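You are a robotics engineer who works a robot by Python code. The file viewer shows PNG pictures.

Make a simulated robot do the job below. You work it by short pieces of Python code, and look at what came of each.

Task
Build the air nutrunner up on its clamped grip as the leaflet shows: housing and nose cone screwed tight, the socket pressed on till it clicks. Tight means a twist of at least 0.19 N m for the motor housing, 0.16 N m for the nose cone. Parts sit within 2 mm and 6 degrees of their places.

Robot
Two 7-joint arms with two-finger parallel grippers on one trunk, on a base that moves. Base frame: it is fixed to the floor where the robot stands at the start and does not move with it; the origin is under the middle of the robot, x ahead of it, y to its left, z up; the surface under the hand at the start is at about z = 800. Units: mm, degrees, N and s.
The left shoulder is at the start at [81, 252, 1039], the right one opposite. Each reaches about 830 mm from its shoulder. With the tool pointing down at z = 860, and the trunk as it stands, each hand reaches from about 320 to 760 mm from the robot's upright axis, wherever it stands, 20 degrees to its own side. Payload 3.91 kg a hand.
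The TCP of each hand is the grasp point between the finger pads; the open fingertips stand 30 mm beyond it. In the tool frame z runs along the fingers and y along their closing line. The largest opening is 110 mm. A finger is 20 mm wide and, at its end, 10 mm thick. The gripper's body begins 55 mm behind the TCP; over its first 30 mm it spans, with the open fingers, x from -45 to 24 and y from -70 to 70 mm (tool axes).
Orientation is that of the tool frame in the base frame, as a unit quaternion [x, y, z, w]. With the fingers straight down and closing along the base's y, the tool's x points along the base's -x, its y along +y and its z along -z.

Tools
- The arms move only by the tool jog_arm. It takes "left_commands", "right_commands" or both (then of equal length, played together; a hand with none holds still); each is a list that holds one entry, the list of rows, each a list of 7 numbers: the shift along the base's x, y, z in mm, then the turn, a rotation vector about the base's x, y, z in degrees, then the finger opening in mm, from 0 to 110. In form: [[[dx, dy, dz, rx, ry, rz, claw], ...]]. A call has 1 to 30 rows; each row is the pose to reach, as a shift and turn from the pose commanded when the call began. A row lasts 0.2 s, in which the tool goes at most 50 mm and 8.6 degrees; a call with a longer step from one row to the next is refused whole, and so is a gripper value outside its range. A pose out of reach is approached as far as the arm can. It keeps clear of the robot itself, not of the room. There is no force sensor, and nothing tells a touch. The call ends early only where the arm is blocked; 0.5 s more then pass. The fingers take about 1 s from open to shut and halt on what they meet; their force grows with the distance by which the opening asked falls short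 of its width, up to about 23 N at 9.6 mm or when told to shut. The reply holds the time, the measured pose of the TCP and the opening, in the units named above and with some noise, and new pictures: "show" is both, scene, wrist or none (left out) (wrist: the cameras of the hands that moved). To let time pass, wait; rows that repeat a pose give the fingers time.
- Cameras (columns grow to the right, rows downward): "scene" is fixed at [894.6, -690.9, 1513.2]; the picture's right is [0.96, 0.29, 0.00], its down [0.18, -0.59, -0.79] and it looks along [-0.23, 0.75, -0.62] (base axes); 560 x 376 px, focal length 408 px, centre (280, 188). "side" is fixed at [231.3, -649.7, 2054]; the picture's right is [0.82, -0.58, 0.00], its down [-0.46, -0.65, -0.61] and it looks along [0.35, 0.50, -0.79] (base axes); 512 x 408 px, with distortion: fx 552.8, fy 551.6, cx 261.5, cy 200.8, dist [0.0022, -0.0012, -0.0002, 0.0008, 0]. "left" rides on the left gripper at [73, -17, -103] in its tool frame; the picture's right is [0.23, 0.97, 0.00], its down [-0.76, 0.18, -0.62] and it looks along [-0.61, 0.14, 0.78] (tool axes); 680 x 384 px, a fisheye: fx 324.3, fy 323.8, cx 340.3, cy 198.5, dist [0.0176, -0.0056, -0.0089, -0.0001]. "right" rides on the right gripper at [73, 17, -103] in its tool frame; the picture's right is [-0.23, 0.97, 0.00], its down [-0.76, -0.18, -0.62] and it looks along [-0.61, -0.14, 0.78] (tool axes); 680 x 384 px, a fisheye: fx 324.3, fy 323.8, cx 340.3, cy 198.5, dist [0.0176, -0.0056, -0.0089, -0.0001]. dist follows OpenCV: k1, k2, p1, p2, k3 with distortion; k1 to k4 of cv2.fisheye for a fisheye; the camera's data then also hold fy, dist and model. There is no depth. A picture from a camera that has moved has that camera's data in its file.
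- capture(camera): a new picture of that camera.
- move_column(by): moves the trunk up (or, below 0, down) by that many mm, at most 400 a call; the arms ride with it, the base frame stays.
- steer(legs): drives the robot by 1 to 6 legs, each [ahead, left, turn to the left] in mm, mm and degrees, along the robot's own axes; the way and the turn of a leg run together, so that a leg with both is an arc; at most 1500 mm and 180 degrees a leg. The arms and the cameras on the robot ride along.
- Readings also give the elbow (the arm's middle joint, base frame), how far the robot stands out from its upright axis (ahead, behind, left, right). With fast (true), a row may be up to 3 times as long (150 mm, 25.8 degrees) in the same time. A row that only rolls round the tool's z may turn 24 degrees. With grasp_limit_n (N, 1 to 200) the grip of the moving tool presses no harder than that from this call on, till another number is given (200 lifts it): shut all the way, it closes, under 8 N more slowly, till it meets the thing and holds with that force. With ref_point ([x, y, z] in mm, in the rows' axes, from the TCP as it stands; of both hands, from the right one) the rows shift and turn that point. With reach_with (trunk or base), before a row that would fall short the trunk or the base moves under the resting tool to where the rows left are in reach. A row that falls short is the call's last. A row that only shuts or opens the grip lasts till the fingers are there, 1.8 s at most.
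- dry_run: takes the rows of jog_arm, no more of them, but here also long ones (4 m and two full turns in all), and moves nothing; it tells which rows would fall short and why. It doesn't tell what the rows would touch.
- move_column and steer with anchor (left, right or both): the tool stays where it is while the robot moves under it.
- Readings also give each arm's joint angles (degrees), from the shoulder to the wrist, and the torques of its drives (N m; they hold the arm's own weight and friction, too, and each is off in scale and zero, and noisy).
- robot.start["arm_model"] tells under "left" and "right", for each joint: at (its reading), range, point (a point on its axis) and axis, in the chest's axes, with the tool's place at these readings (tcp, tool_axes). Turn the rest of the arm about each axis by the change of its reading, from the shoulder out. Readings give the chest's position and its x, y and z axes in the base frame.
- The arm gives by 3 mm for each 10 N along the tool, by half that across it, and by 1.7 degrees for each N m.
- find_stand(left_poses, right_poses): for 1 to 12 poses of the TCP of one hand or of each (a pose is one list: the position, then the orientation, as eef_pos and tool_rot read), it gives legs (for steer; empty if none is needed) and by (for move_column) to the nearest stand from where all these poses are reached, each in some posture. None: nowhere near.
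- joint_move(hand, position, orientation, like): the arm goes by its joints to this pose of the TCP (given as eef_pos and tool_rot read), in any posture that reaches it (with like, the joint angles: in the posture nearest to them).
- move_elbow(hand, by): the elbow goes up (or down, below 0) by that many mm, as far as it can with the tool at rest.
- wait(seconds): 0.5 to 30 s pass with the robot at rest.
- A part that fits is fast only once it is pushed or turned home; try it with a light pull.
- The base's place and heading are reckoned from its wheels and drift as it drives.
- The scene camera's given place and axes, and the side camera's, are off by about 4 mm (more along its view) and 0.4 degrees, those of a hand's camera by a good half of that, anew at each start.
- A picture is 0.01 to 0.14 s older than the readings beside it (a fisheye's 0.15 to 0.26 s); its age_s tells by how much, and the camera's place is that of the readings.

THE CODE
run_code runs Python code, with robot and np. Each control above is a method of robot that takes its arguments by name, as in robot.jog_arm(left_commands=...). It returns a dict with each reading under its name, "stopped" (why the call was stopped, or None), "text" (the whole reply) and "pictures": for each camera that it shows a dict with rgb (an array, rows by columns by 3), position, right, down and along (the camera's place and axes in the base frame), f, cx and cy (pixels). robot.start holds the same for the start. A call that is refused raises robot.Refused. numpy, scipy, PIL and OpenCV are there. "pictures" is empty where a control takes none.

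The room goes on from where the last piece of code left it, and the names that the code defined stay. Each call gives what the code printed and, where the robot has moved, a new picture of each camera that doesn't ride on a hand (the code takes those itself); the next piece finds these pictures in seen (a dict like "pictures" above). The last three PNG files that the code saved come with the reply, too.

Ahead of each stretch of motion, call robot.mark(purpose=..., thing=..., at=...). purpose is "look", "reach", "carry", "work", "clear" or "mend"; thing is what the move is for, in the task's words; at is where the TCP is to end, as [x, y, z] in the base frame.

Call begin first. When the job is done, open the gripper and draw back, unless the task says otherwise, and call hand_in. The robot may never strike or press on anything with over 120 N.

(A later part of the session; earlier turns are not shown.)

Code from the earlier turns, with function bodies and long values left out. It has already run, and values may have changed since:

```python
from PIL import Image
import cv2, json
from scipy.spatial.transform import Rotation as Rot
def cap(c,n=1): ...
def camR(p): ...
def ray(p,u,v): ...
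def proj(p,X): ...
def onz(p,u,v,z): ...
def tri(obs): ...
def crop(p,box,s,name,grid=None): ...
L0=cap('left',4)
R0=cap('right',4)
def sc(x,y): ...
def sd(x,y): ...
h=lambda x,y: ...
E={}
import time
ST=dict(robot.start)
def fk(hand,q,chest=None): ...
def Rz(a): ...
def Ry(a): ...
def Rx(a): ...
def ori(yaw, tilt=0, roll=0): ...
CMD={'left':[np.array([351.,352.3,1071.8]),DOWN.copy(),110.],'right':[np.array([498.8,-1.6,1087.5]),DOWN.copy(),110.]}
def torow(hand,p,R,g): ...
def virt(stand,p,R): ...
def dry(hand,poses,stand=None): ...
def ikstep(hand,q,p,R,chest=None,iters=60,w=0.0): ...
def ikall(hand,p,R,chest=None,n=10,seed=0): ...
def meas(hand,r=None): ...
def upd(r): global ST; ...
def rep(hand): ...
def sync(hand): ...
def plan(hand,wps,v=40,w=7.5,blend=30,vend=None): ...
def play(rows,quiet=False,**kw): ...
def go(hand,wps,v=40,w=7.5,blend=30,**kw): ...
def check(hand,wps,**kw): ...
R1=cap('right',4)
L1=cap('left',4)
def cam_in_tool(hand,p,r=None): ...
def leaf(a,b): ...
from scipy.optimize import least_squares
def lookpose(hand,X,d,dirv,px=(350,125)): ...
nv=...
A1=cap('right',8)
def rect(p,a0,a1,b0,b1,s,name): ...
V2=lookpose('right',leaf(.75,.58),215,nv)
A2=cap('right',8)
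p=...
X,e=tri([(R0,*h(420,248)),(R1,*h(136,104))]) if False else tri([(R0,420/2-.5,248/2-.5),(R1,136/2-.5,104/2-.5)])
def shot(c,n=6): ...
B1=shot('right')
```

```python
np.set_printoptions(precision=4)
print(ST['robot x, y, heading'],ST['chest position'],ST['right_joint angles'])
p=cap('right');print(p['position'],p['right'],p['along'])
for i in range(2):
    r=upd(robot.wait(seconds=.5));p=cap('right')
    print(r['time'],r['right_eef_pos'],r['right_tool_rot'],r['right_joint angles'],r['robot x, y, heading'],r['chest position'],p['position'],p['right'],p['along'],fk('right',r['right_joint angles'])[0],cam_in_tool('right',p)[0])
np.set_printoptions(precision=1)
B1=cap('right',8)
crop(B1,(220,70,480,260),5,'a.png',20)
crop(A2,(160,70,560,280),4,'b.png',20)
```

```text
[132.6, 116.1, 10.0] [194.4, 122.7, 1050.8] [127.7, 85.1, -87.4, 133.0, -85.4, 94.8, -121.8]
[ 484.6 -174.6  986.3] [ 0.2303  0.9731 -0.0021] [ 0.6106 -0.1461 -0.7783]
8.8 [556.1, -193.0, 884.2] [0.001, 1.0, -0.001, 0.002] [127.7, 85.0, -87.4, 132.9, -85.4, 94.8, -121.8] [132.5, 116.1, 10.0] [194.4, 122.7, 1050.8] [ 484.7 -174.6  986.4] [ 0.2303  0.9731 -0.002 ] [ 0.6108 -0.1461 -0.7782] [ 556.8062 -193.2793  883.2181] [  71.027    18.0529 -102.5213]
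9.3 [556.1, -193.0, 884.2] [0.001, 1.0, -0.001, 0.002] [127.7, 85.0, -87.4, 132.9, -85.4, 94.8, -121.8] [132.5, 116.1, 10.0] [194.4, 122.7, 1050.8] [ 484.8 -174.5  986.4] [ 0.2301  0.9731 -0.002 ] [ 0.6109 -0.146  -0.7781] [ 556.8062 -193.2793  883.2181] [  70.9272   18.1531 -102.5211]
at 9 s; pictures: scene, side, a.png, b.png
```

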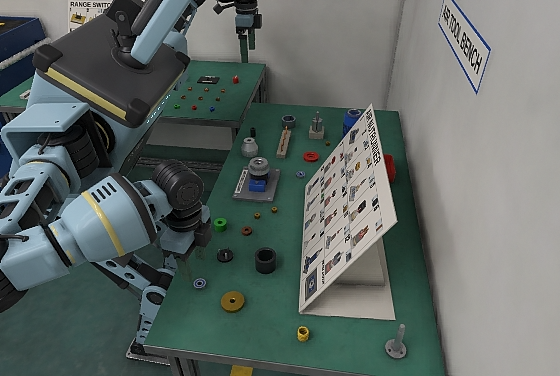

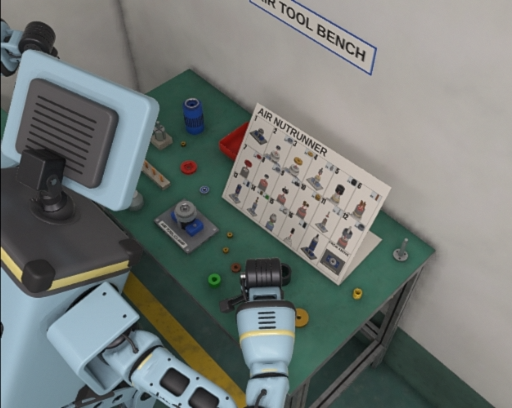

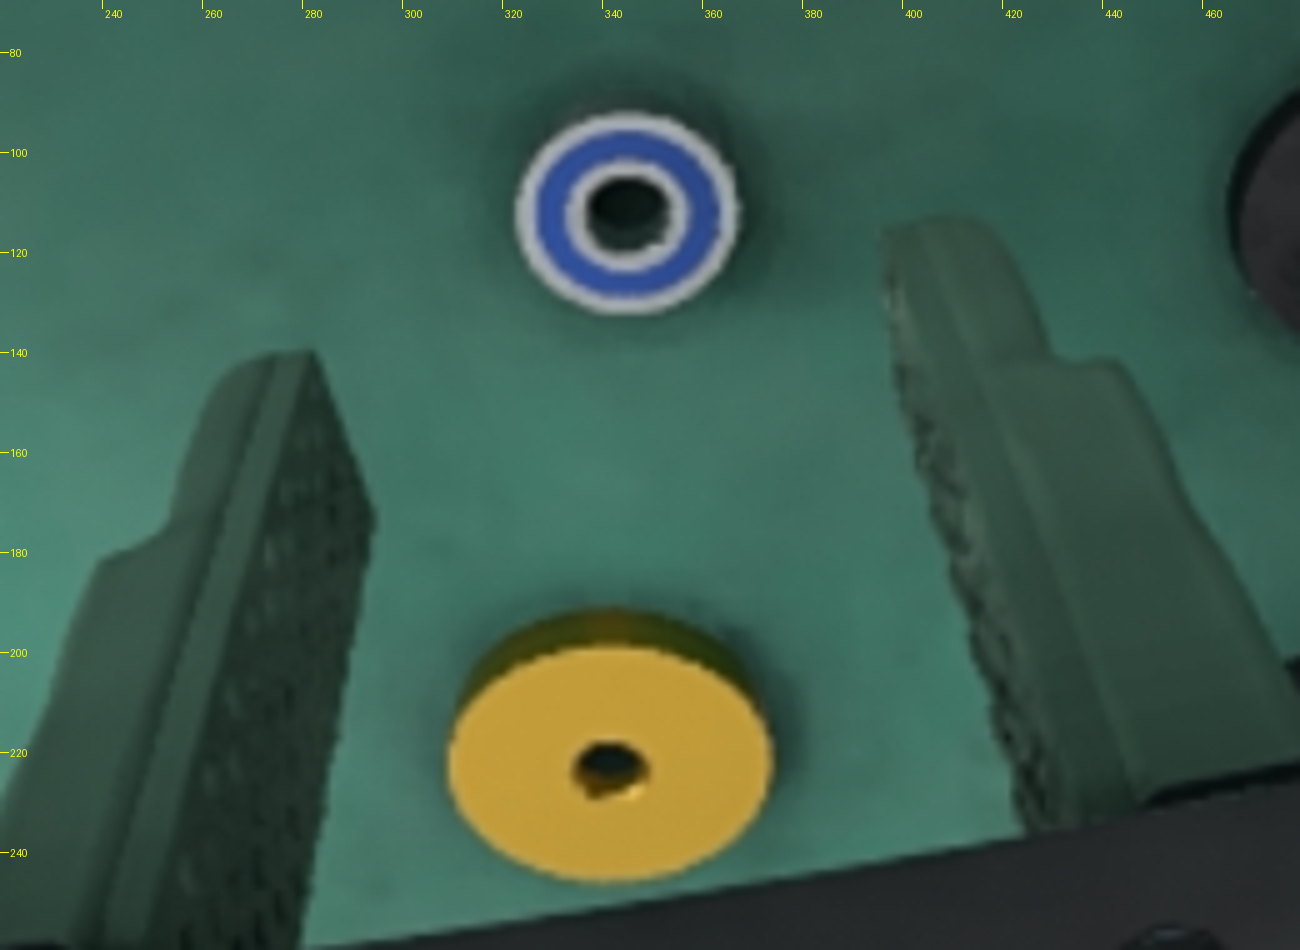

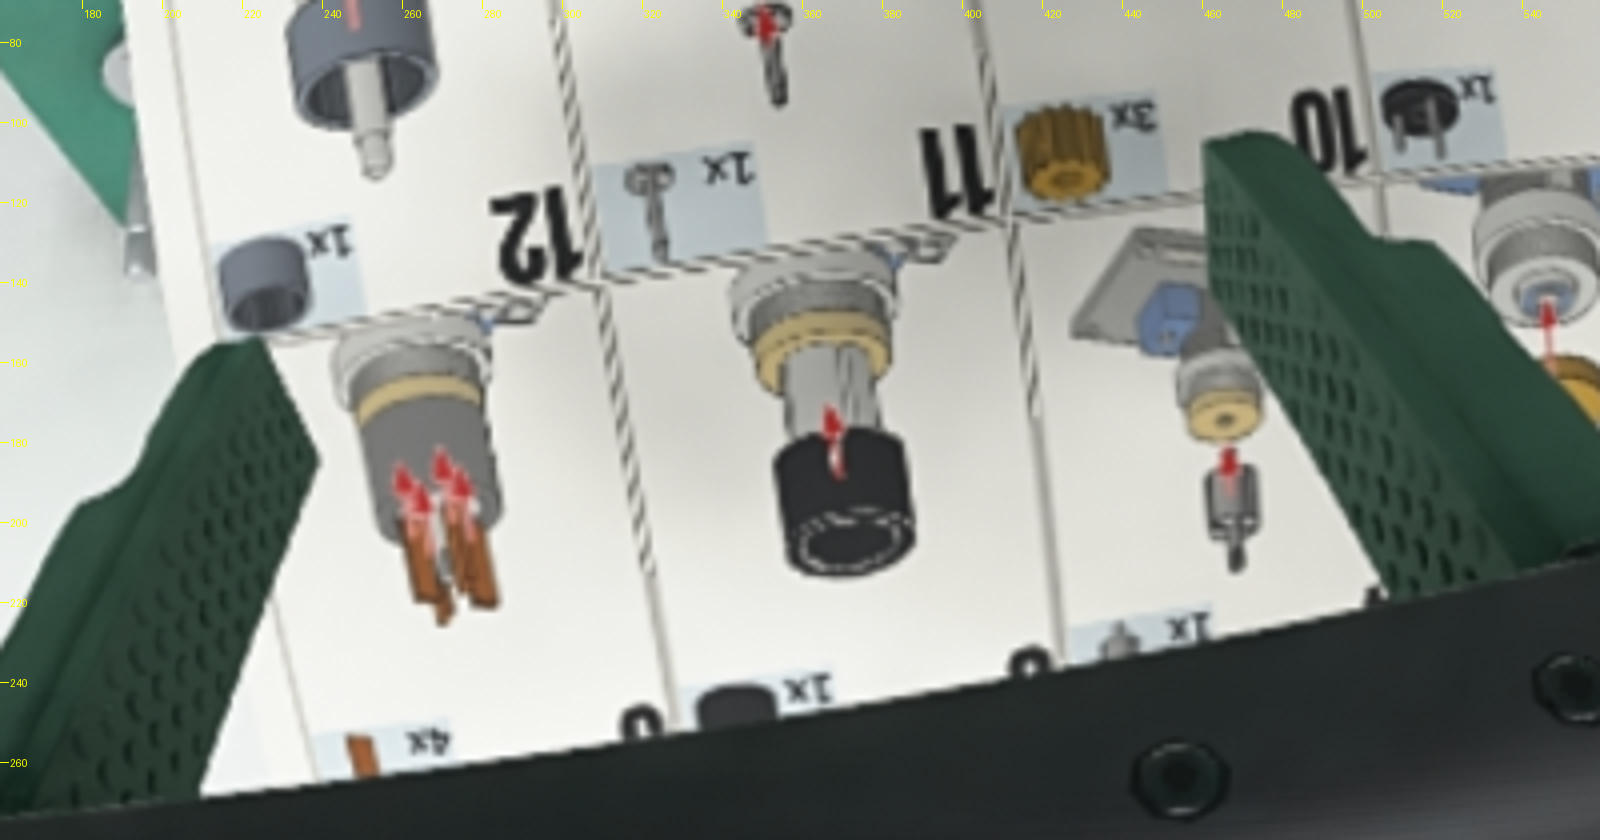

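```python
from scipy.ndimage import map_coordinates, gaussian_filter1d
from PIL import ImageDraw
def edges(p,uv,nrm,w=3,pol=0,chan=None,thr=4):
    """subpixel edge along nrm. pol: sign of the luminance step along nrm; chan: colour weights"""
    s=np.arange(-w-2,w+2.01,.25);tg=np.stack([-nrm[:,1],nrm[:,0]],1)
    if '_f' not in p: p['_f']=p['rgb'].astype(np.float32)
    prof=0
    for o in (-.7,0,.7):
        xy=uv[:,None,:]+s[None,:,None]*nrm[:,None,:]+o*tg[:,None,:]
        prof=prof+cv2.remap(p['_f'],xy[...,0].astype(np.float32),xy[...,1].astype(np.float32),cv2.INTER_CUBIC)/3
    g=gaussian_filter1d(prof,2.2,axis=1,order=1)*4
    if chan is not None: m=g@(np.array(chan,float)/np.linalg.norm(chan))
    elif pol: m=pol*g.sum(2)/np.sqrt(3)
    else: m=np.linalg.norm(g,axis=2)
    mm=m.copy();mm[:,np.abs(s)>w]=-1e9
    i=mm.argmax(1);k=np.arange(len(uv))
    a,b,c=m[k,i-1],m[k,i],m[k,i+1]
    ok=(b>=a)&(b>=c)&(b>thr)&(uv[:,0]>3)&(uv[:,0]<p['rgb'].shape[1]-4)&(uv[:,1]>3)&(uv[:,1]<p['rgb'].shape[0]-4)
    off=s[i]+.25*.5*(a-c)/np.minimum(a-2*b+c,-1e-6)
    return uv+np.clip(off,-w,w)[:,None]*nrm,ok,b
def withpose(p,pos,R):
    q={k:v for k,v in p.items()};q['position']=np.array(pos,float);q['right'],q['down'],q['along']=R.T;return q
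def overlay(p,curves,box,s,name,pts=(),grid=20):
    im=crop(p,box,s,name,grid);d=ImageDraw.Draw(im);x0,y0=box[:2]
    cols=[(255,0,0),(0,255,255),(255,0,255),(255,255,0),(255,128,0),(0,255,0)]
    for i,c in enumerate(curves):
        uv=(proj(p,c)-[x0,y0]+.5)*s
        for u,v in uv: d.ellipse([u-1,v-1,u+1,v+1],fill=cols[i%6])
    for P_ in pts:
        for u,v in (np.reshape(P_,(-1,2))-[x0,y0]+.5)*s: d.ellipse([u-1.2,v-1.2,u+1.2,v+1.2],fill=(255,255,255))
    im.save(name);return im
def line(a,b,n=20): return np.linspace(np.array(a,float),np.array(b,float),n)
def circ(c,r,a0=0,a1=360,n=72):
    a=np.radians(np.linspace(a0,a1,n,endpoint=(a1-a0)<360));return np.array(c,float)+r*np.stack([np.cos(a),np.sin(a),0*a],1)
def normals(p,X):
    uv=proj(p,X);t=np.gradient(uv,axis=0);t/=np.linalg.norm(t,axis=1)[:,None];return uv,np.stack([t[:,1],-t[:,0]],1)
def orth(M):
    u,s,vt=np.linalg.svd(M);return u@vt
NOM={'right':(np.array([73.,17,-103]),orth(np.array([[-0.2285,-0.7615,-0.6066],[0.9735,-0.178,-0.143],[0,-0.6235,0.7818]]))),
     'left':(np.array([73.,-17,-103]),orth(np.array([[0.2285,-0.7615,-0.6066],[0.9735,0.178,0.143],[0,-0.6235,0.7818]])))}
ptsF=[((10,-55.05,30),(224.5,153.75)),((-10,-55.05,30),(239.25,184.75)),((10,55.05,30),(460.25,105.25)),((-10,55.05,30),(461.25,141.5)),((10,-25.15,30),(282.1,139.3)),((-10,-25.15,30),(294.7,173.1)),((10,25.15,30),(395.9,115.9))]
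pt=withpose(B1,*NOM['right'])
for X,uv in ptsF: print(X,proj(pt,X)-uv)
def mount(hand,x): return NOM[hand][0]+x[:3],Rot.from_rotvec(np.radians(x[3:6])).as_matrix()@NOM[hand][1]
def res(x):
    pt=withpose(B1,*mount('right',x))
    return np.r_[np.concatenate([(proj(pt,X)-uv)/.4 for X,uv in ptsF]),x[:3]/2.5,x[3:]/.25]
s=least_squares(res,np.zeros(6));print(s.x.round(2).tolist(),res(s.x))
def fcurves(o):
    return [line((sx*10,sy*o/2,30),(sx*10,sy*o/2,-30),40) for sx in(1,-1) for sy in (1,-1)]+[line((10,sy*o/2,30),(-10,sy*o/2,30)) for sy in (1,-1)]
overlay(withpose(A2,*mount('right',s.x)),fcurves(110.1),(160,70,560,280),4,'a.png')
overlay(withpose(B1,*mount('right',s.x)),fcurves(50.3),(220,70,480,260),5,'b.png')
```

```text
(10, -55.05, 30) [ 2.7 -0.1]
(-10, -55.05, 30) [3.3 0.6]
(10, 55.05, 30) [-5.9  1. ]
(-10, 55.05, 30) [-5.   2.3]
(10, -25.15, 30) [1.2 0.5]
(-10, -25.15, 30) [1.4 1. ]
(10, 25.15, 30) [-5.6  1.4]
[-1.9, -2.32, 5.39, -0.24, -0.46, -0.32] [-1.2 -2.3  1.9  2.2  0.2 -2.3  0.9  4.1  0.9 -2.1  2.3  2.2 -4.5 -1.4 -0.8 -0.9  2.2 -0.9 -1.8 -1.3]
at 9 s; pictures: a.png, b.png
```

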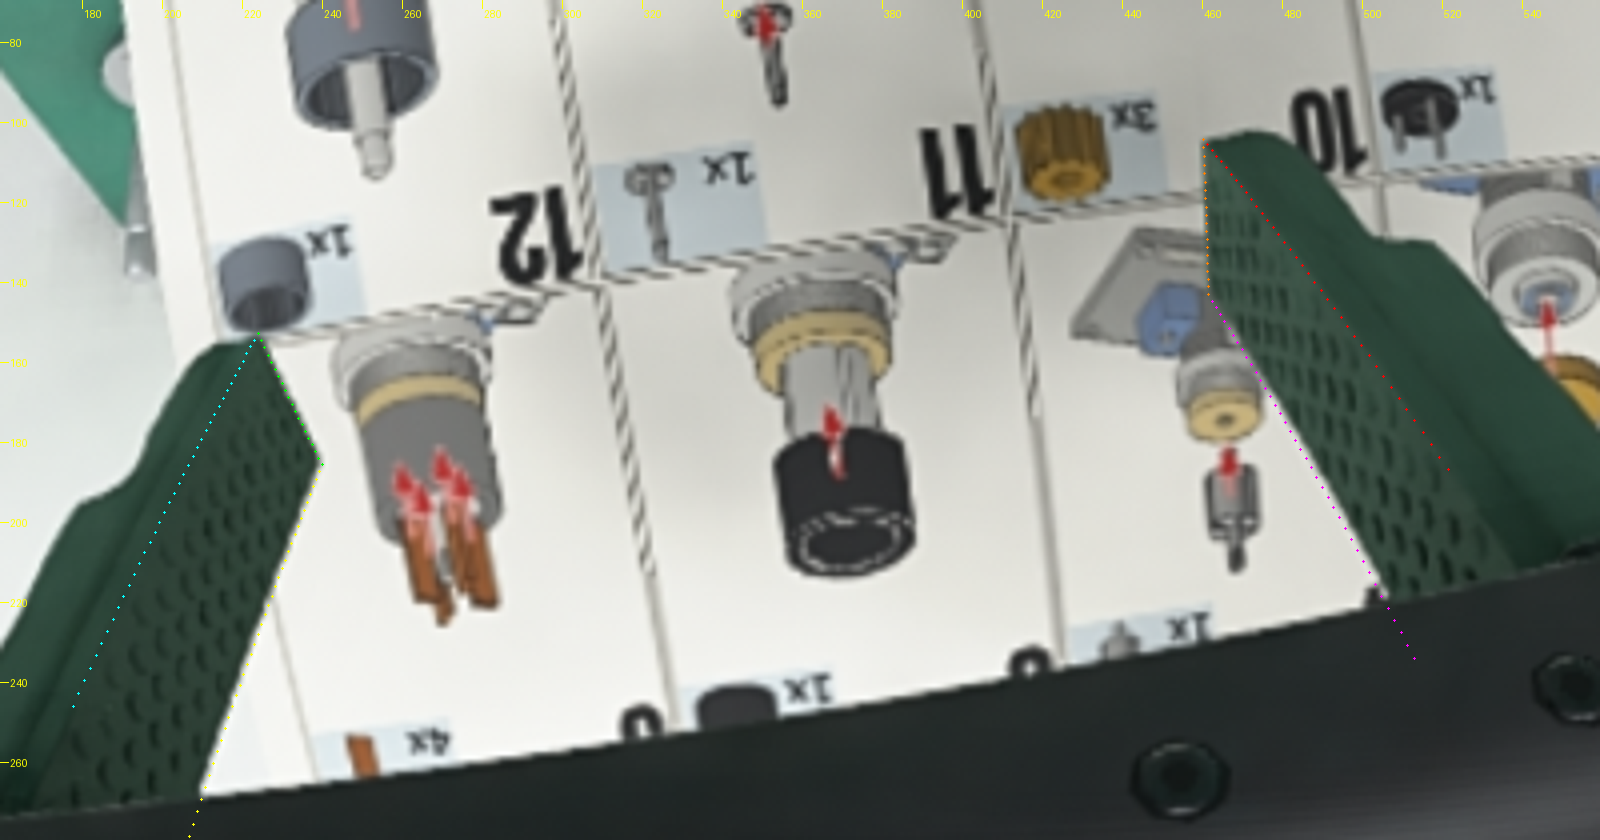

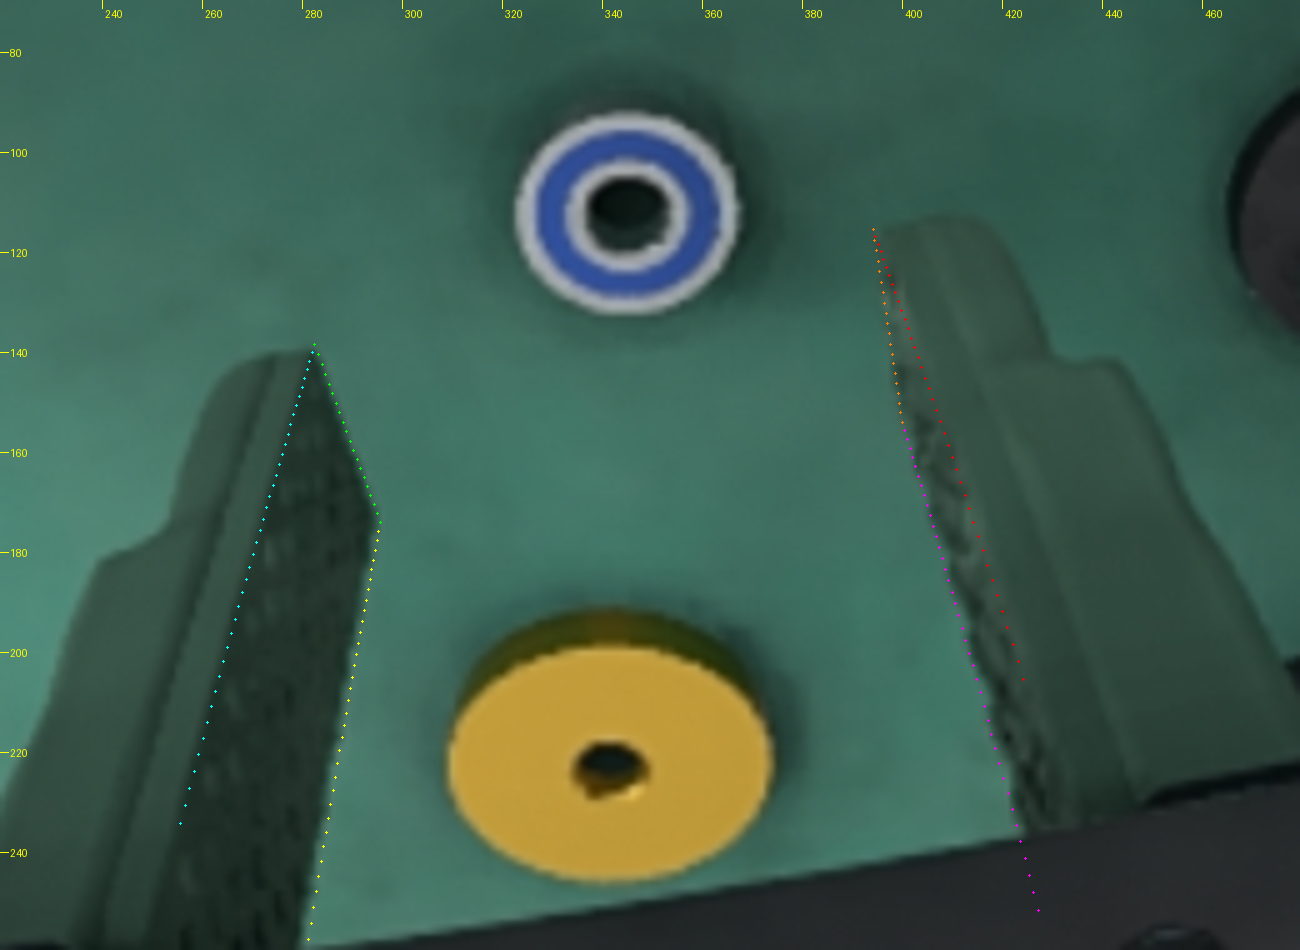

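```python
FO={'right':[],'left':[]}
def fseg(kind,sy,o,f):
    # f: gap offset, half width
    y=sy*(o/2+f[0])
    if kind=='tip': return line((f[1]-1.5,y,30),(-f[1]+1.5,y,30),14)
    if kind=='far': return line((-f[1],y,27),(-f[1],y,-15),24)
    if kind=='near': return line((f[1],y,27),(f[1],y,-20),24)
    if kind=='end': return line((f[1],y+sy*1,30),(f[1],y+sy*4,30),5)
MX={'right':np.r_[s.x,0,10],'left':np.r_[np.zeros(6),0,10]}
def fitmount(hand,items,w=2,verbose=True):
    x=MX[hand].copy()
    for it in range(3):
        ob=[]
        for p,o,segs in items:
            pt=withpose(p,*mount(hand,x))
            for kind,sy in segs:
                uv,n=normals(pt,fseg(kind,sy,o,x[6:]));e,ok,b=edges(p,uv,n,w,thr=2)
                ob.append((p,o,kind,sy,e,n,ok))
        def res(x):
            out=[]
            for p,o,kind,sy,e,n,ok in ob:
                pt=withpose(p,*mount(hand,x))
                out.append((((proj(pt,fseg(kind,sy,o,x[6:]))-e)*n).sum(1))[ok]/.5)
            return np.r_[np.concatenate(out),x[:3]/2.5,x[3:6]/.25,x[6]/1,(x[7]-10)/.3]
        S=least_squares(res,x,loss='soft_l1');x=S.x
    if verbose:
        print(x.round(2).tolist(),np.sqrt(np.diag(np.linalg.inv(S.jac.T@S.jac))).round(2).tolist())
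        for p,o,kind,sy,e,n,ok in ob:
            pt=withpose(p,*mount(hand,x));d=(((proj(pt,fseg(kind,sy,o,x[6:]))-e)*n).sum(1))[ok]
            print(o,kind,sy,ok.sum(),round(d.mean(),2) if len(d) else None,round(d.std(),2) if len(d) else None)
    return x
MX['right'][:7]=[-1,-2,3,0,-.2,-.1,.6]
allseg=[(k,sy) for k in('tip','far','end') for sy in(1,-1)]
FO['right']=[(A2,110.1,allseg),(A1,110.1,allseg),(R0,110.1,allseg+[('near',-1)]),(B1,50.3,allseg+[('near',-1)])]
MX['right']=fitmount('right',FO['right'],3)
MX['right']=fitmount('right',FO['right'],1.5)
```

```text
[-2.51, -1.74, 3.5, -0.12, -0.02, -0.15, 0.45, 9.74] [0.23, 0.18, 0.24, 0.06, 0.11, 0.05, 0.06, 0.03]
110.1 tip 1 14 0.13 0.22
110.1 tip -1 14 0.0 0.11
110.1 far 1 24 -0.27 0.18
110.1 far -1 24 0.02 0.18
110.1 end 1 5 0.36 0.16
110.1 end -1 5 -0.42 0.08
110.1 tip 1 13 0.53 0.74
110.1 tip -1 12 -0.42 1.02
110.1 far 1 23 0.48 1.07
110.1 far -1 24 -0.01 0.2
110.1 end 1 5 0.16 0.13
110.1 end -1 5 -0.38 0.4
110.1 tip 1 14 -0.46 0.8
110.1 tip -1 14 -0.74 0.76
110.1 far 1 24 0.22 0.86
110.1 far -1 24 -0.06 0.19
110.1 end 1 5 0.27 0.15
110.1 end -1 5 -0.08 0.18
110.1 near -1 23 0.31 0.13
50.3 tip 1 14 0.02 0.79
50.3 tip -1 14 0.1 0.14
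50.3 far 1 24 0.02 0.56
50.3 far -1 24 -0.04 0.29
50.3 end 1 5 -0.05 0.18
50.3 end -1 5 -0.02 0.44
50.3 near -1 23 -0.14 0.83
[-2.69, -1.85, 3.46, -0.17, 0.05, -0.14, 0.44, 9.75] [0.22, 0.18, 0.24, 0.06, 0.1, 0.05, 0.06, 0.03]
110.1 tip 1 14 0.11 0.21
110.1 tip -1 14 -0.08 0.11
110.1 far 1 24 -0.17 0.16
110.1 far -1 24 0.0 0.18
110.1 end 1 5 0.43 0.16
110.1 end -1 5 -0.37 0.08
110.1 tip 1 12 0.24 0.36
110.1 tip -1 12 -0.06 0.18
110.1 far 1 21 -0.02 0.3
110.1 far -1 24 -0.02 0.2
110.1 end 1 5 0.24 0.14
110.1 end -1 5 -0.34 0.42
110.1 tip 1 12 -0.24 0.61
110.1 tip -1 11 -0.49 0.46
110.1 far 1 22 -0.01 0.5
110.1 far -1 24 -0.07 0.19
110.1 end 1 5 0.34 0.15
110.1 end -1 5 -0.02 0.18
110.1 near -1 24 0.26 0.13
50.3 tip 1 13 0.14 0.65
50.3 tip -1 14 0.07 0.14
50.3 far 1 24 0.08 0.56
50.3 far -1 24 -0.02 0.28
50.3 end 1 5 -0.01 0.18
50.3 end -1 5 0.01 0.43
50.3 near -1 23 0.11 0.2
at 9 s; pictures: none, as the robot has not moved
```

```python
PV={};PR={}
def par(n,v,s=50.):
    PV[n]=np.atleast_1d(np.array(v,float)).copy();PR[n]=(PV[n].copy(),np.ones(len(PV[n]))*s)
par('m_right',np.zeros(6),np.array([3,3,3,.25,.25,.25]));par('m_left',np.zeros(6),np.array([3,3,3,.25,.25,.25]))
par('base0',np.zeros(3),np.array([5,5,.5]));par('base1',np.zeros(3),1e-3)
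PIC={};OBS={}
def addpic(name,p,hand,o,base='base1',sp=.7,sr=.12):
    p['hand']=hand;p['o']=o;p['base']=base;p['name']=name;PIC[name]=p
    par('d_'+name,np.zeros(6),np.array([sp]*3+[sr]*3));p['_R']=camR(p)
def camtrue(name,V=None):
    V=V or PV;p=PIC[name];hd=p['hand'];d=V['d_'+name];m=V['m_'+hd];b=V[p['base']]
    T=p['_R']@NOM[hd][1].T;t=p['position']-T@NOM[hd][0]
    T=Rot.from_rotvec(np.radians(d[3:])).as_matrix()@T;t=t+d[:3]
    B=Rz(b[2]);T=B@T;t=B@(t-[563,183,0])+[563+b[0],183+b[1],0]
    mp,mR=mount(hd,m)
    return t+T@mp,T@mR
def tp(name,V=None): return withpose(PIC[name],*camtrue(name,V))
def fproj(p,pos,R,X):
    d=(X-pos)@R;r=np.hypot(d[:,0],d[:,1]);t=np.arctan2(r,d[:,2]);k=p['dist'];t2=t*t
    s=t*(1+t2*(k[0]+t2*(k[1]+t2*(k[2]+t2*k[3]))))/np.maximum(r,1e-9)
    return np.stack([p['cx']+p['f']*d[:,0]*s,p['cy']+p['fy']*d[:,1]*s],1)
def finger_frame(name):
    pos,R=camtrue(name);mp,mR=mount(PIC[name]['hand'],MX[PIC[name]['hand']]);T=R@mR.T
    return pos-T@mp,T
def hitbox(o,d,lo,hi):
    with np.errstate(divide='ignore',invalid='ignore'):
        a=(np.array(lo)-o)/d;b=(np.array(hi)-o)/d
    t0=np.minimum(a,b).max(1);t1=np.maximum(a,b).min(1)
    return (t0<t1)&(t0<1)&(t1>0)
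def visible(name,X):
    p=PIC[name];t,T=finger_frame(name);Xt=(X-t)@T;c=mount(p['hand'],MX[p['hand']])[0];d=Xt-c;o=p['o']/2;hid=np.zeros(len(X),bool)
    for lo,hi in [((-11.3,o-.6,0),(11.3,o+11.5,31)),((-12,o-.6,-22),(12,o+18,7)),((-13,o-.6,-60),(13,o+22,-20)),((-40,0,-90),(27,72,-55))]:
        hid|=hitbox(c,d,lo,hi)|hitbox(c,d,(lo[0],-hi[1],lo[2]),(hi[0],-lo[1],hi[2]))
    uv=proj(tp(name),X)
    return ~hid&(np.hypot(uv[:,0]-340,uv[:,1]-192)<352)
def val(V,e):
    if isinstance(e,str): return V[e][0]
    if isinstance(e,tuple): return sum(val(V,x) for x in e)
    return e
def deps(e):
    if isinstance(e,str): return [e]
    if isinstance(e,tuple): return sum([deps(x) for x in e],[])
    return []
def curve(V,c,pos):
    C=np.r_[V[c['xy']][:2],0];r=val(V,c['r'])
    if c['k']=='c': X=C+np.c_[r*np.cos(c['a']),r*np.sin(c['a']),np.full(len(c['a']),val(V,c['z']))]
    else:
        dv=pos[:2]-C[:2];a=np.arctan2(dv[1],dv[0])+c['side']*np.arccos(min(1,r/np.linalg.norm(dv)))
        z=val(V,c['z'])+np.linspace(c['z0'],c['z1'],c['n'])
        X=C+np.c_[np.full(c['n'],r*np.cos(a)),np.full(c['n'],r*np.sin(a)),z]
    return X
def observe(name,key,xy,z,r,arc=(0,360),w=2.5,pol=0,chan=None,n=None,sil=None,thr=4,occ=(),sig=.25):
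    """arc in degrees from the direction toward the camera; pol: luminance step going outward"""
    p=PIC[name];pos,R=camtrue(name);C=np.r_[PV[xy][:2],val(PV,z)];dv=pos-C
    c=dict(xy=xy,z=z,r=r,k='c')
    if sil: c.update(k='s',side=sil[0],z0=sil[1],z1=sil[2],n=n or 14)
    else:
        n=n or int(np.clip(val(PV,r)*324/np.linalg.norm(dv)*np.radians(arc[1]-arc[0])/2.5,8,70))
        c['a']=np.arctan2(dv[1],dv[0])+np.radians(np.linspace(arc[0],arc[1],n,endpoint=arc[1]-arc[0]<360))
    X=curve(PV,c,pos);q=tp(name);uv,nr=normals(q,X)
    out=proj(q,X+.1*np.c_[X[:,:2]-C[:2],0*X[:,0]])-uv;nr=nr*np.sign((out*nr).sum(1))[:,None]
    if '_f' not in p:p['_f']=p['rgb'].astype(np.float32)
    e,ok,b=edges(p,uv,nr,w,pol,chan,thr);ok&=visible(name,X)
    for (oc,orad,oz0,oz1) in occ:
        for zz in np.linspace(oz0,oz1,12):
            s_=(zz-X[:,2])/(pos[2]-X[:,2]);Y=X+(pos-X)*s_[:,None]
            ok&=~((s_>0)&(np.linalg.norm(Y[:,:2]-np.array(oc)[:2],axis=1)<orad))
    if ok.sum()<3: OBS.pop((name,key),None);return 0
    OBS[(name,key)]=dict(pic=name,c=c,e=e,n=nr,ok=ok,sig=sig*max(1,np.sqrt(ok.sum()/10)),dep=list(dict.fromkeys([xy]+deps(z)+deps(r)+['d_'+name,'m_'+p['hand'],p['base']])))
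    return ok.sum()
def obspt(name,key,uv,xy,z,sig=.5):
    p=PIC[name]
    OBS[(name,key)]=dict(pic=name,pt=(xy,z),e=np.array(uv,float),sig=sig,dep=list(dict.fromkeys([xy]+deps(z)+['d_'+name,'m_'+p['hand'],p['base']])))
def ores(o,V,cam=None):
    pos,R=cam or camtrue(o['pic'],V)
    if 'pt' in o: return fproj(PIC[o['pic']],pos,R,np.r_[V[o['pt'][0]][:2],val(V,o['pt'][1])][None])[0]-o['e']
    return ((fproj(PIC[o['pic']],pos,R,curve(V,o['c'],pos))-o['e'])*o['n']).sum(1)[o['ok']]
SD={}
def solve(it=4,only=None,free=None):
    ob=[o for k,o in OBS.items() if only is None or k[0] in only]
    names=list(dict.fromkeys(n for o in ob for n in o['dep'] if free is None or n in free));ix={};N=0
    for n in names: ix[n]=N;N+=len(PV[n])
    for i in range(it):
        H=np.zeros((N,N));g=np.zeros(N);cams={}
        for n in names:
            k=np.arange(len(PV[n]))+ix[n];H[k,k]+=1/PR[n][1]**2;g[k]+=(PV[n]-PR[n][0])/PR[n][1]**2
        for o in ob:
            pc=o['pic']
            if (pc,) not in cams: cams[(pc,)]=camtrue(pc)
            r0=ores(o,PV,cams[(pc,)]);J=[];K=[]
            for n in o['dep']:
                if n not in ix: continue
                for j in range(len(PV[n])):
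                    PV[n][j]+=1e-3
                    if n[:2] in('d_','m_') or n.startswith('base'):
                        if (pc,n,j) not in cams: cams[(pc,n,j)]=camtrue(pc)
                        cm=cams[(pc,n,j)]
                    else: cm=cams[(pc,)]
                    J.append((ores(o,PV,cm)-r0)/1e-3);PV[n][j]-=1e-3;K.append(ix[n]+j)
            if not K: continue
            J=np.array(J).T;cs=(2. if 'pt' in o else .5)*(3 if i==0 else 1)
            wgt=1/(1+(r0/cs)**2)/o['sig']**2
            H[np.ix_(K,K)]+=J.T@(J*wgt[:,None]);g[K]+=J.T@(wgt*r0)
        dx=-np.linalg.solve(H,g)
        for n in names: PV[n]+=dx[ix[n]:ix[n]+len(PV[n])]
    sd=np.sqrt(np.diag(np.linalg.inv(H)))
    for n in names: SD[n]=sd[ix[n]:ix[n]+len(PV[n])]
def show(*pre):
    for n in PV:
        if n in SD and any(n.startswith(x) for x in pre): print(n,PV[n].round(2).tolist(),'+-',SD[n].round(2).tolist())
def resid(*pics):
    for k,o in OBS.items():
        if k[0] in pics:
            r=ores(o,PV);print(k,len(r),round(float(np.median(r)),2),round(float(np.sqrt(np.mean(r**2))),2),end='; ')
    print()
def view(name,box,s,fn,extra=()):
    pos,R=camtrue(name);cs=[];ps=[]
    for k,o in OBS.items():
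        if k[0]==name and 'c' in o: cs.append(curve(PV,o['c'],pos));ps.append(o['e'][o['ok']])
    return overlay(tp(name),cs+list(extra),box,s,fn,ps)
addpic('R0',R0,'right',110,'base0');addpic('L0',L0,'left',110,'base0');addpic('R1',R1,'right',110);addpic('L1',L1,'left',110);addpic('B1',B1,'right',50.3)
par('zt',797,5)
for k,hh,r in [('bearingA',8,13),('bearingB',8,13),('gold',8,22),('green',20,15),('brown',6,13),('carrier',4,17),('cyl',36,22),('pl1',10,7),('pl2',10,7),('pl3',10,7),('red',8,22),('grip',76,23),('nose',46,13),('socket',26,8),('ring',26,22)]:
    par(k,E[k][:2]);par('h_'+k,hh,10);par('r_'+k,r,5)
cl={'R0':{'bearingA':(420,248),'green':(669,141),'brown':(701,233),'cyl':(598,382),'pl1':(794,226),'pl2':(852,265),'pl3':(1244,277),'bearingB':(1077,260),'red':(1178,252),'grip':(1035,176),'nose':(1207,18)},
'L0':{'bearingA':(43,274),'gold':(52,345),'green':(160,272),'brown':(185,336),'cyl':(120,408),'pl1':(240,356),'nose':(595,305),'socket':(773,286),'ring':(862,427)},
'R1':{'bearingA':(136,104),'gold':(149,212),'brown':(348,90),'pl1':(435,84),'pl2':(498,131),'cyl':(250,243),'bearingB':(790,150),'red':(943,159),'pl3':(1056,215),'ring':(1205,22)},
'L1':{'grip':(99,199),'nose':(322,106),'socket':(514,103),'ring':(628,301),'bearingB':(236,303),'pl3':(452,419),'pl1':(54,175)},
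'B1':{'bearingA':(693,229),'gold':(685,451),'green':(1234,85),'brown':(1200,251),'pl1':(1293,256),'pl2':(1320,315)}}
for pn,d in cl.items():
    for k,uv in d.items(): obspt(pn,'pt'+k,(uv[0]/2-.5,uv[1]/2-.5),k,('zt','h_'+k),.6)
solve(6);show('m_','base0','d_','zt')
for k in cl['R1'].keys()|cl['L1'].keys()|cl['B1'].keys(): print(k,PV[k],val(PV,('zt','h_'+k)).round(1))
resid('R0','R1','B1','L0','L1')
```

```text
m_right [1.07, -1.21, 1.62, -0.05, -0.29, -0.12] +- [2.33, 2.34, 2.15, 0.15, 0.19, 0.16]
m_left [-0.13, 0.31, -0.79, 0.13, 0.03, -0.18] +- [2.26, 2.33, 2.23, 0.17, 0.21, 0.17]
base0 [3.02, 3.79, 0.36] +- [0.99, 1.08, 0.14]
d_R0 [0.07, -0.09, 0.39, 0.01, -0.08, 0.01] +- [0.66, 0.66, 0.62, 0.1, 0.11, 0.11]
d_L0 [-0.01, 0.17, 0.35, -0.05, -0.04, 0.02] +- [0.66, 0.66, 0.66, 0.1, 0.11, 0.1]
d_R1 [0.22, -0.1, -0.1, 0.02, -0.01, -0.01] +- [0.63, 0.66, 0.64, 0.1, 0.11, 0.1]
d_L1 [0.05, -0.14, -0.3, 0.01, 0.05, 0.02] +- [0.66, 0.67, 0.66, 0.11, 0.11, 0.1]
d_B1 [-0.33, 0.16, -0.38, -0.01, 0.02, 0.04] +- [0.66, 0.68, 0.66, 0.11, 0.12, 0.1]
zt [799.37] +- [2.97]
pl2 [640.2  87.4] 810.4
cyl [679.4 -97. ] 835.5
socket [451.3 438.5] 825.2
brown [598.5  -6.4] 808.1
nose [479.1 334.8] 845.4
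grip [564.6 184. ] 877.4
pl1 [605.7  52.5] 809.5
gold [ 646.1 -212.3] 810.7
pl3 [706.2 453.1] 806.8
ring [547.4 542.3] 821.8
green [531.2 -10.7] 819.3
bearingB [665.4 261. ] 808.5
bearingA [ 561.  -190.3] 809.2
red [669.  358.8] 810.7
('R0', 'ptbearingA') 2 -0.0 0.02; ('R0', 'ptgreen') 2 0.08 0.32; ('R0', 'ptbrown') 2 -0.02 0.07; ('R0', 'ptcyl') 2 -0.07 0.38; ('R0', 'ptpl1') 2 0.16 0.28; ('R0', 'ptpl2') 2 0.06 0.06; ('R0', 'ptpl3') 2 0.26 0.27; ('R0', 'ptbearingB') 2 0.12 0.12; ('R0', 'ptred') 2 -0.04 0.06; ('R0', 'ptgrip') 2 -0.11 0.12; ('R0', 'ptnose') 2 -0.2 0.21; ('L0', 'ptbearingA') 2 -0.11 0.3; ('L0', 'ptgold') 2 -0.05 0.16; ('L0', 'ptgreen') 2 -0.24 0.35; ('L0', 'ptbrown') 2 0.1 0.12; ('L0', 'ptcyl') 2 0.1 0.42; ('L0', 'ptpl1') 2 0.09 0.18; ('L0', 'ptnose') 2 0.14 0.16; ('L0', 'ptsocket') 2 0.0 0.0; ('L0', 'ptring') 2 0.04 0.19; ('R1', 'ptbearingA') 2 -0.0 0.22; ('R1', 'ptgold') 2 0.12 0.14; ('R1', 'ptbrown') 2 0.0 0.06; ('R1', 'ptpl1') 2 -0.1 0.25; ('R1', 'ptpl2') 2 -0.12 0.19; ('R1', 'ptcyl') 2 0.02 0.65; ('R1', 'ptbearingB') 2 0.0 0.05; ('R1', 'ptred') 2 0.03 0.05; ('R1', 'ptpl3') 2 0.06 0.14; ('R1', 'ptring') 2 0.05 0.06; ('L1', 'ptgrip') 2 0.1 0.14; ('L1', 'ptnose') 2 0.02 0.05; ('L1', 'ptsocket') 2 -0.0 0.0; ('L1', 'ptring') 2 -0.09 0.15; ('L1', 'ptbearingB') 2 -0.08 0.16; ('L1', 'ptpl3') 2 -0.22 0.33; ('L1', 'ptpl1') 2 0.2 0.21; ('B1', 'ptbearingA') 2 0.05 0.05; ('B1', 'ptgold') 2 -0.06 0.1; ('B1', 'ptgreen') 2 -0.03 0.13; ('B1', 'ptbrown') 2 -0.01 0.06; ('B1', 'ptpl1') 2 -0.07 0.27; ('B1', 'ptpl2') 2 0.02 0.12;
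at 9 s; pictures: none, as the robot has not moved
```

```python
def top(k): return ('zt','h_'+k)
par('rb1',10.8,2);par('rb2',7,2);par('rb3',5,2);par('hb',8,3);par('ri_gold',5,3);par('ri_green',6,3);par('ri_brown',5,3);par('ri_cyl',17,3)
def obs_bearing(pn,k,z=None,w=1.5,bottom=False):
    z=z or top(k)
    observe(pn,k+'o',k,z,'r_bearingA',w=w+.5,chan=(-1,0,-.5))
    observe(pn,k+'b1',k,z,'rb1',w=w,chan=(1,.5,0));observe(pn,k+'b2',k,z,'rb2',w=w,chan=(-1,-.5,0));observe(pn,k+'b3',k,z,'rb3',w=w,pol=1)
for it in range(3):
    for pn in ['B1','R0','R1']:
        if pn=='B1': obs_bearing(pn,'bearingA',w=2)
        else: observe(pn,'bAo','bearingA',top('bearingA'),'r_bearingA',w=2,chan=(-1,0,-.5))
    for pn in ['B1','R1','L0']:
        observe(pn,'goldo','gold',top('gold'),'r_gold',w=3,chan=(-1,0,0))
    observe('B1','goldb','gold','zt','r_gold',arc=(-55,55),w=3,chan=(0,.3,1))
    for pn in ['B1','R0','L0']:
        observe(pn,'greeno','green',top('green'),'r_green',arc=(70,290),w=3,chan=(0,-.7,1) if 0 else None)
        observe(pn,'greenb','green','zt','r_green',arc=(-60,60),w=3,chan=(0,-.3,1))
    for pn in ['B1','R0','R1']:
        observe(pn,'browno','brown',top('brown'),'r_brown',arc=(80,280),w=3,chan=(-1,.5,0))
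        observe(pn,'brownb','brown','zt','r_brown',arc=(-60,60),w=3,chan=(-1,1,0))
    for pn in ['R0','R1']:
        observe(pn,'redo','red',top('red'),'r_red',arc=(90,270),w=3,chan=(-1,.5,0))
        observe(pn,'redb','red','zt','r_red',arc=(-70,70),w=3,chan=(-1,1,0))
    solve(3)
show('m_','base0','d_','zt','bearingA','h_bearingA','r_bearingA','rb','gold','h_gold','r_gold','green','h_green','r_green','h_red','r_red','h_brown','r_brown')
view('B1',(290,0,680,260),4,'a.png')
t,T=finger_frame('B1');print(t,T.round(4), (np.r_[PV['bearingA'],PV['zt']]-t)@T)
```

```text
m_right [0.76, -1.26, 1.66, -0.19, -0.1, -0.11] +- [2.26, 2.21, 2.06, 0.09, 0.14, 0.14]
m_left [0.23, 0.58, -0.73, -0.03, 0.06, -0.13] +- [2.18, 2.17, 2.12, 0.13, 0.19, 0.16]
base0 [2.63, 3.06, 0.32] +- [0.91, 0.89, 0.12]
d_R0 [0.06, -0.29, 0.39, 0.12, -0.01, 0.04] +- [0.65, 0.64, 0.51, 0.09, 0.1, 0.1]
d_L0 [-0.01, 0.35, 0.27, 0.03, -0.03, 0.0] +- [0.65, 0.65, 0.65, 0.1, 0.11, 0.1]
d_R1 [0.15, 0.04, -0.07, 0.02, -0.03, 0.02] +- [0.61, 0.63, 0.59, 0.08, 0.11, 0.08]
d_L1 [0.05, -0.31, -0.23, -0.03, 0.04, 0.03] +- [0.65, 0.65, 0.66, 0.1, 0.11, 0.1]
d_B1 [-0.25, 0.2, -0.42, -0.08, 0.01, -0.03] +- [0.64, 0.66, 0.59, 0.1, 0.1, 0.08]
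zt [799.67] +- [2.15]
bearingA [560.59, -190.55] +- [2.46, 2.43]
h_bearingA [7.44] +- [0.37]
r_bearingA [13.16] +- [0.07]
gold [646.43, -212.62] +- [2.59, 2.54]
h_gold [8.7] +- [0.17]
r_gold [24.23] +- [0.1]
green [530.32, -10.7] +- [2.32, 2.28]
h_green [19.87] +- [0.21]
r_green [15.49] +- [0.07]
h_brown [8.49] +- [0.24]
r_brown [12.56] +- [0.08]
h_red [9.27] +- [0.54]
r_red [23.72] +- [0.17]
rb1 [10.88] +- [0.07]
rb2 [7.25] +- [0.06]
rb3 [5.05] +- [0.06]
[ 554.9 -191.1  885.4] [[-1.  0.  0.]
 [ 0.  1. -0.]
 [-0. -0. -1.]] [-5.   0.9 85.8]
at 9 s; pictures: a.png
```

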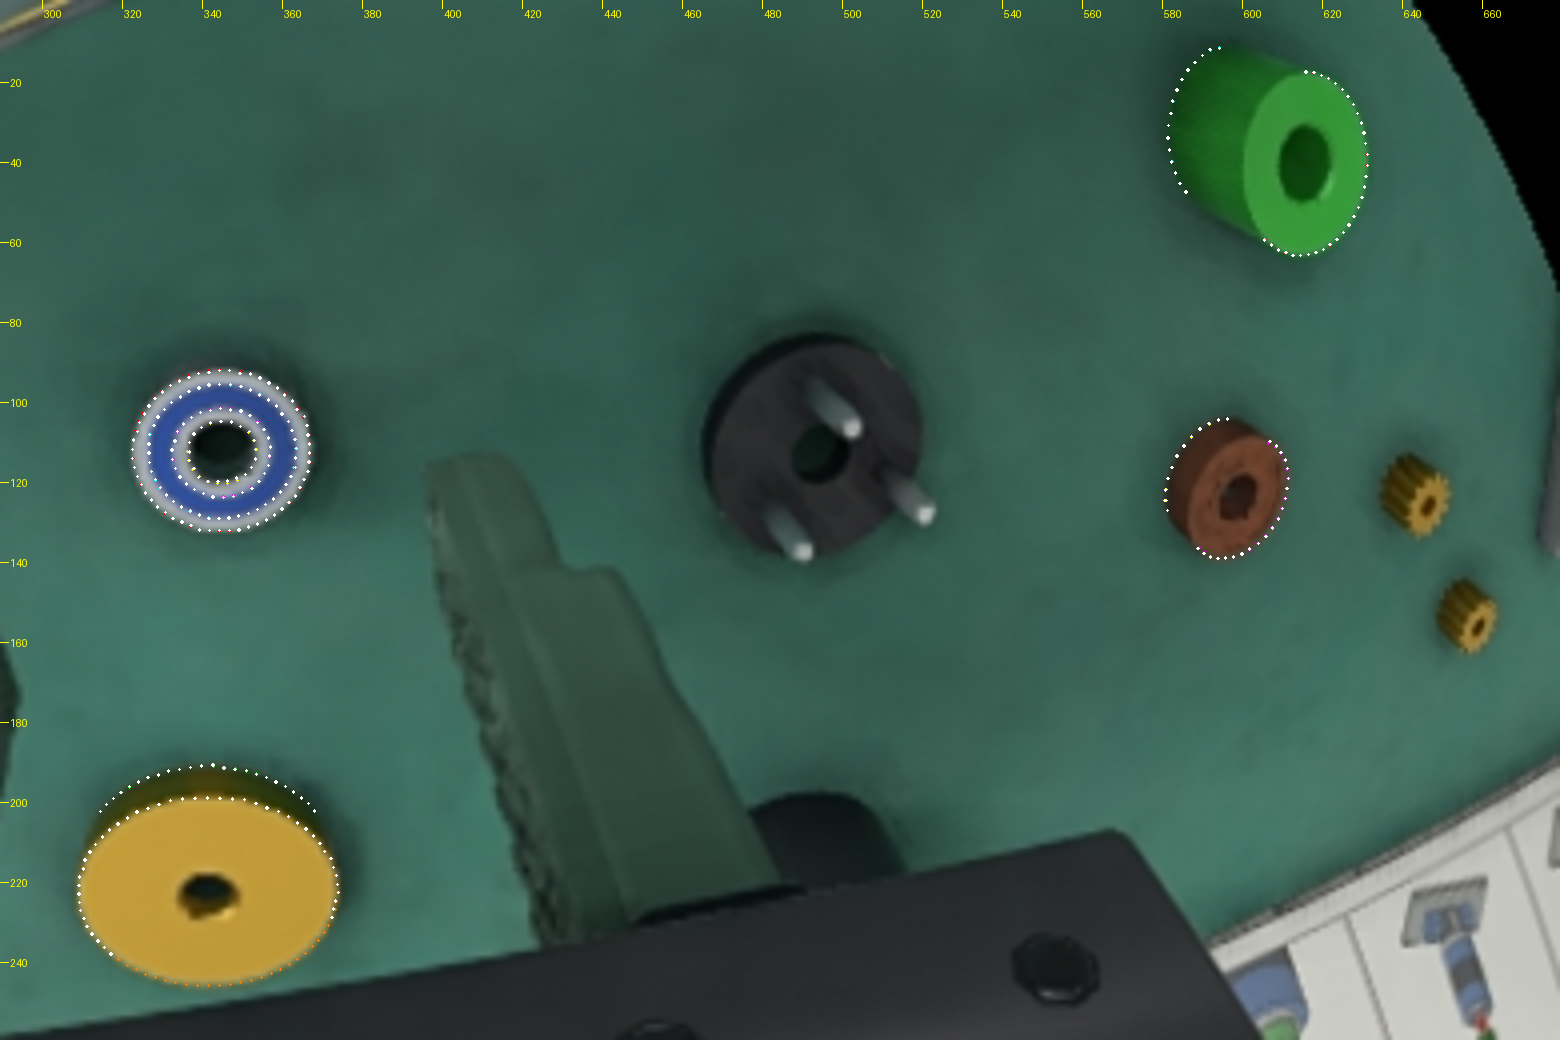

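```python
def csync(name):
    hd=PIC[name]['hand'];t,T=finger_frame(name);CMD[hd][0]=t;CMD[hd][1]=T
def take(name,hand,n=6,base=None,**kw):
    p=shot(hand,n);addpic(name,p,hand,ST[hand+'_opening'],base or BASE,**kw);p['read']=meas(hand);p['cmd']=(CMD[hand][0].copy(),CMD[hand][1].copy());return p
BASE='base1'
csync('B1')
tgt=np.r_[PV['bearingA'],PV['zt']+30+4.5]
robot.mark(purpose='reach',thing='rear bearing',at=tgt.tolist())
r=go('right',[(tgt+[0,0,20],ori(0),40,25),(tgt,None,36,15)],blend=15)
take('B2','right');print(finger_frame('B2')[0],tgt)
for it in range(3):
    obs_bearing('B2','bearingA',w=3 if it==0 else 1.5)
    observe('B2','greeno','green',top('green'),'r_green',arc=(70,290),w=3)
    observe('B2','greenb','green','zt','r_green',arc=(-60,60),w=3,chan=(0,-.3,1))
    observe('B2','browno','brown',top('brown'),'r_brown',arc=(80,280),w=3,chan=(-1,.5,0))
    observe('B2','brownb','brown','zt','r_brown',arc=(-60,60),w=3,chan=(-1,1,0))
    solve(3)
show('m_','d_B','zt','bearingA','h_bearingA','r_bearingA','rb');resid('B2')
view('B2',(250,0,680,260),3,'a.png')
t,T=finger_frame('B2');print(t,T.round(4).tolist(), (np.r_[PV['bearingA'],PV['zt']]-t)@T)
```

```text
right t 10.6 pos [ 562.  -192.7  832.5] meas-cmd [1.41, -2.15, -1.67] drot [0.11, 0.34, -0.11] open 36.1 q [121.0, 85.0, -91.0, 132.0, -92.0, 88.0, -123.0]
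[ 558.5 -193.1  832.6] [ 560.6 -190.5  834.2]
m_right [0.57, -1.37, 1.5, -0.19, -0.06, -0.07] +- [2.24, 2.19, 2.05, 0.09, 0.12, 0.13]
m_left [0.28, 0.96, -0.84, -0.04, 0.07, -0.1] +- [2.17, 2.16, 2.12, 0.13, 0.19, 0.16]
d_B1 [-0.76, -0.26, -0.74, -0.09, 0.02, -0.02] +- [0.48, 0.48, 0.46, 0.09, 0.09, 0.07]
zt [799.13] +- [2.1]
bearingA [560.26, -191.21] +- [2.39, 2.33]
h_bearingA [7.47] +- [0.36]
r_bearingA [13.15] +- [0.06]
rb1 [10.91] +- [0.05]
rb2 [7.3] +- [0.04]
rb3 [5.06] +- [0.04]
d_B2 [0.59, 0.4, 0.39, -0.01, -0.01, -0.03] +- [0.49, 0.49, 0.48, 0.09, 0.09, 0.07]
('B2', 'bearingAo') 70 0.05 0.26; ('B2', 'bearingAb1') 61 -0.02 0.21; ('B2', 'bearingAb2') 40 -0.06 0.19; ('B2', 'bearingAb3') 28 -0.04 0.52; ('B2', 'greeno') 10 0.01 0.05; ('B2', 'greenb') 19 -0.03 0.11; ('B2', 'browno') 24 -0.13 0.56; ('B2', 'brownb') 14 -0.04 0.11; 
[ 559.2 -192.8  833.1] [[-1.0, 0.0035, -0.0046], [0.0035, 1.0, 0.0015], [0.0046, 0.0015, -1.0]] [-1.2  1.6 34. ]
at 11 s; pictures: scene, side, a.png
```

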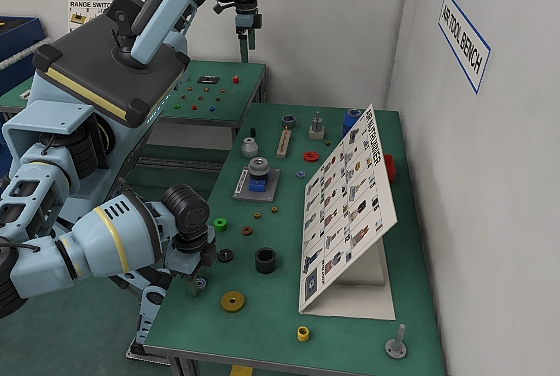

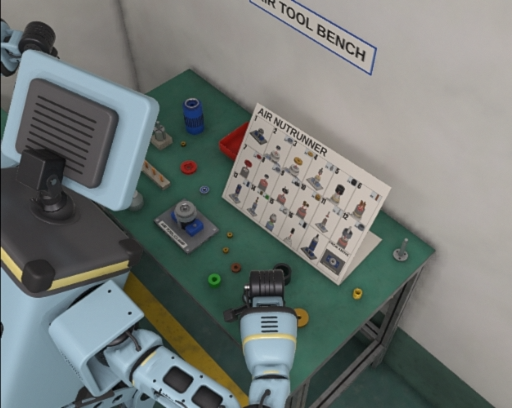

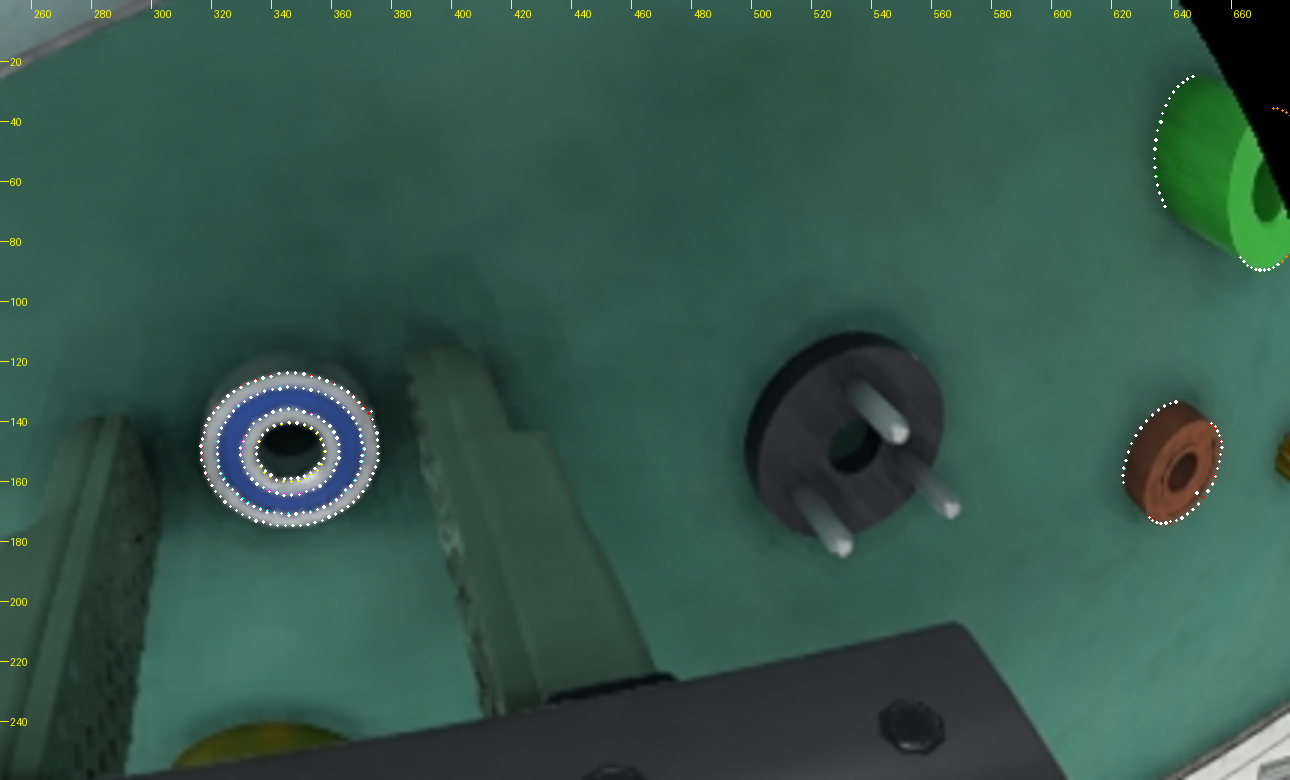

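```python
def ortho(name,c,half,s,z=None,p=None):
    z=val(PV,'zt') if z is None else z
    n=int(2*half*s);g=(np.arange(n)-(n-1)/2)/s
    X=np.stack([c[0]-g[:,None]+0*g[None,:],c[1]-g[None,:]+0*g[:,None],np.full((n,n),z)],-1)
    q=p or tp(name);uv=proj(q,X).astype(np.float32)
    return cv2.remap(q['rgb'],uv[...,0],uv[...,1],cv2.INTER_CUBIC),X,uv
ims=[]
for nm in ['B1','B2']:
    im,X,uv=ortho(nm,(590,-170),150,2)
    g=im.astype(np.float32).mean(2);hp=cv2.GaussianBlur(g,(0,0),1.5)/(cv2.GaussianBlur(g,(0,0),10)+1)
    ims.append(np.clip((hp-hp[300,300]*0-.99)*4000+128,0,255).astype(np.uint8))
Image.fromarray(np.hstack(ims)).save('a.png')
np.set_printoptions(precision=4)
print(cam_in_tool('right',PIC['B2']));np.set_printoptions(precision=1)
print(ST['chest position'],ST['chest axes'],fk('right',ST['right_joint angles'])[0],ST['right_eef_pos'])
```

```text
(array([  73.2402,   16.0569, -101.1304]), array([[-0.2281, -0.7618, -0.6063],
       [ 0.9736, -0.1777, -0.1429],
       [ 0.0011, -0.6229,  0.7823]]))
[194.4, 122.7, 1050.8] [[0.8212, 0.1442, -0.5521], [-0.173, 0.9849, 0.0], [0.5438, 0.0955, 0.8338]] [ 561.7 -194.3  831.6] [562.0, -192.7, 832.5]
at 11 s; pictures: a.png
```

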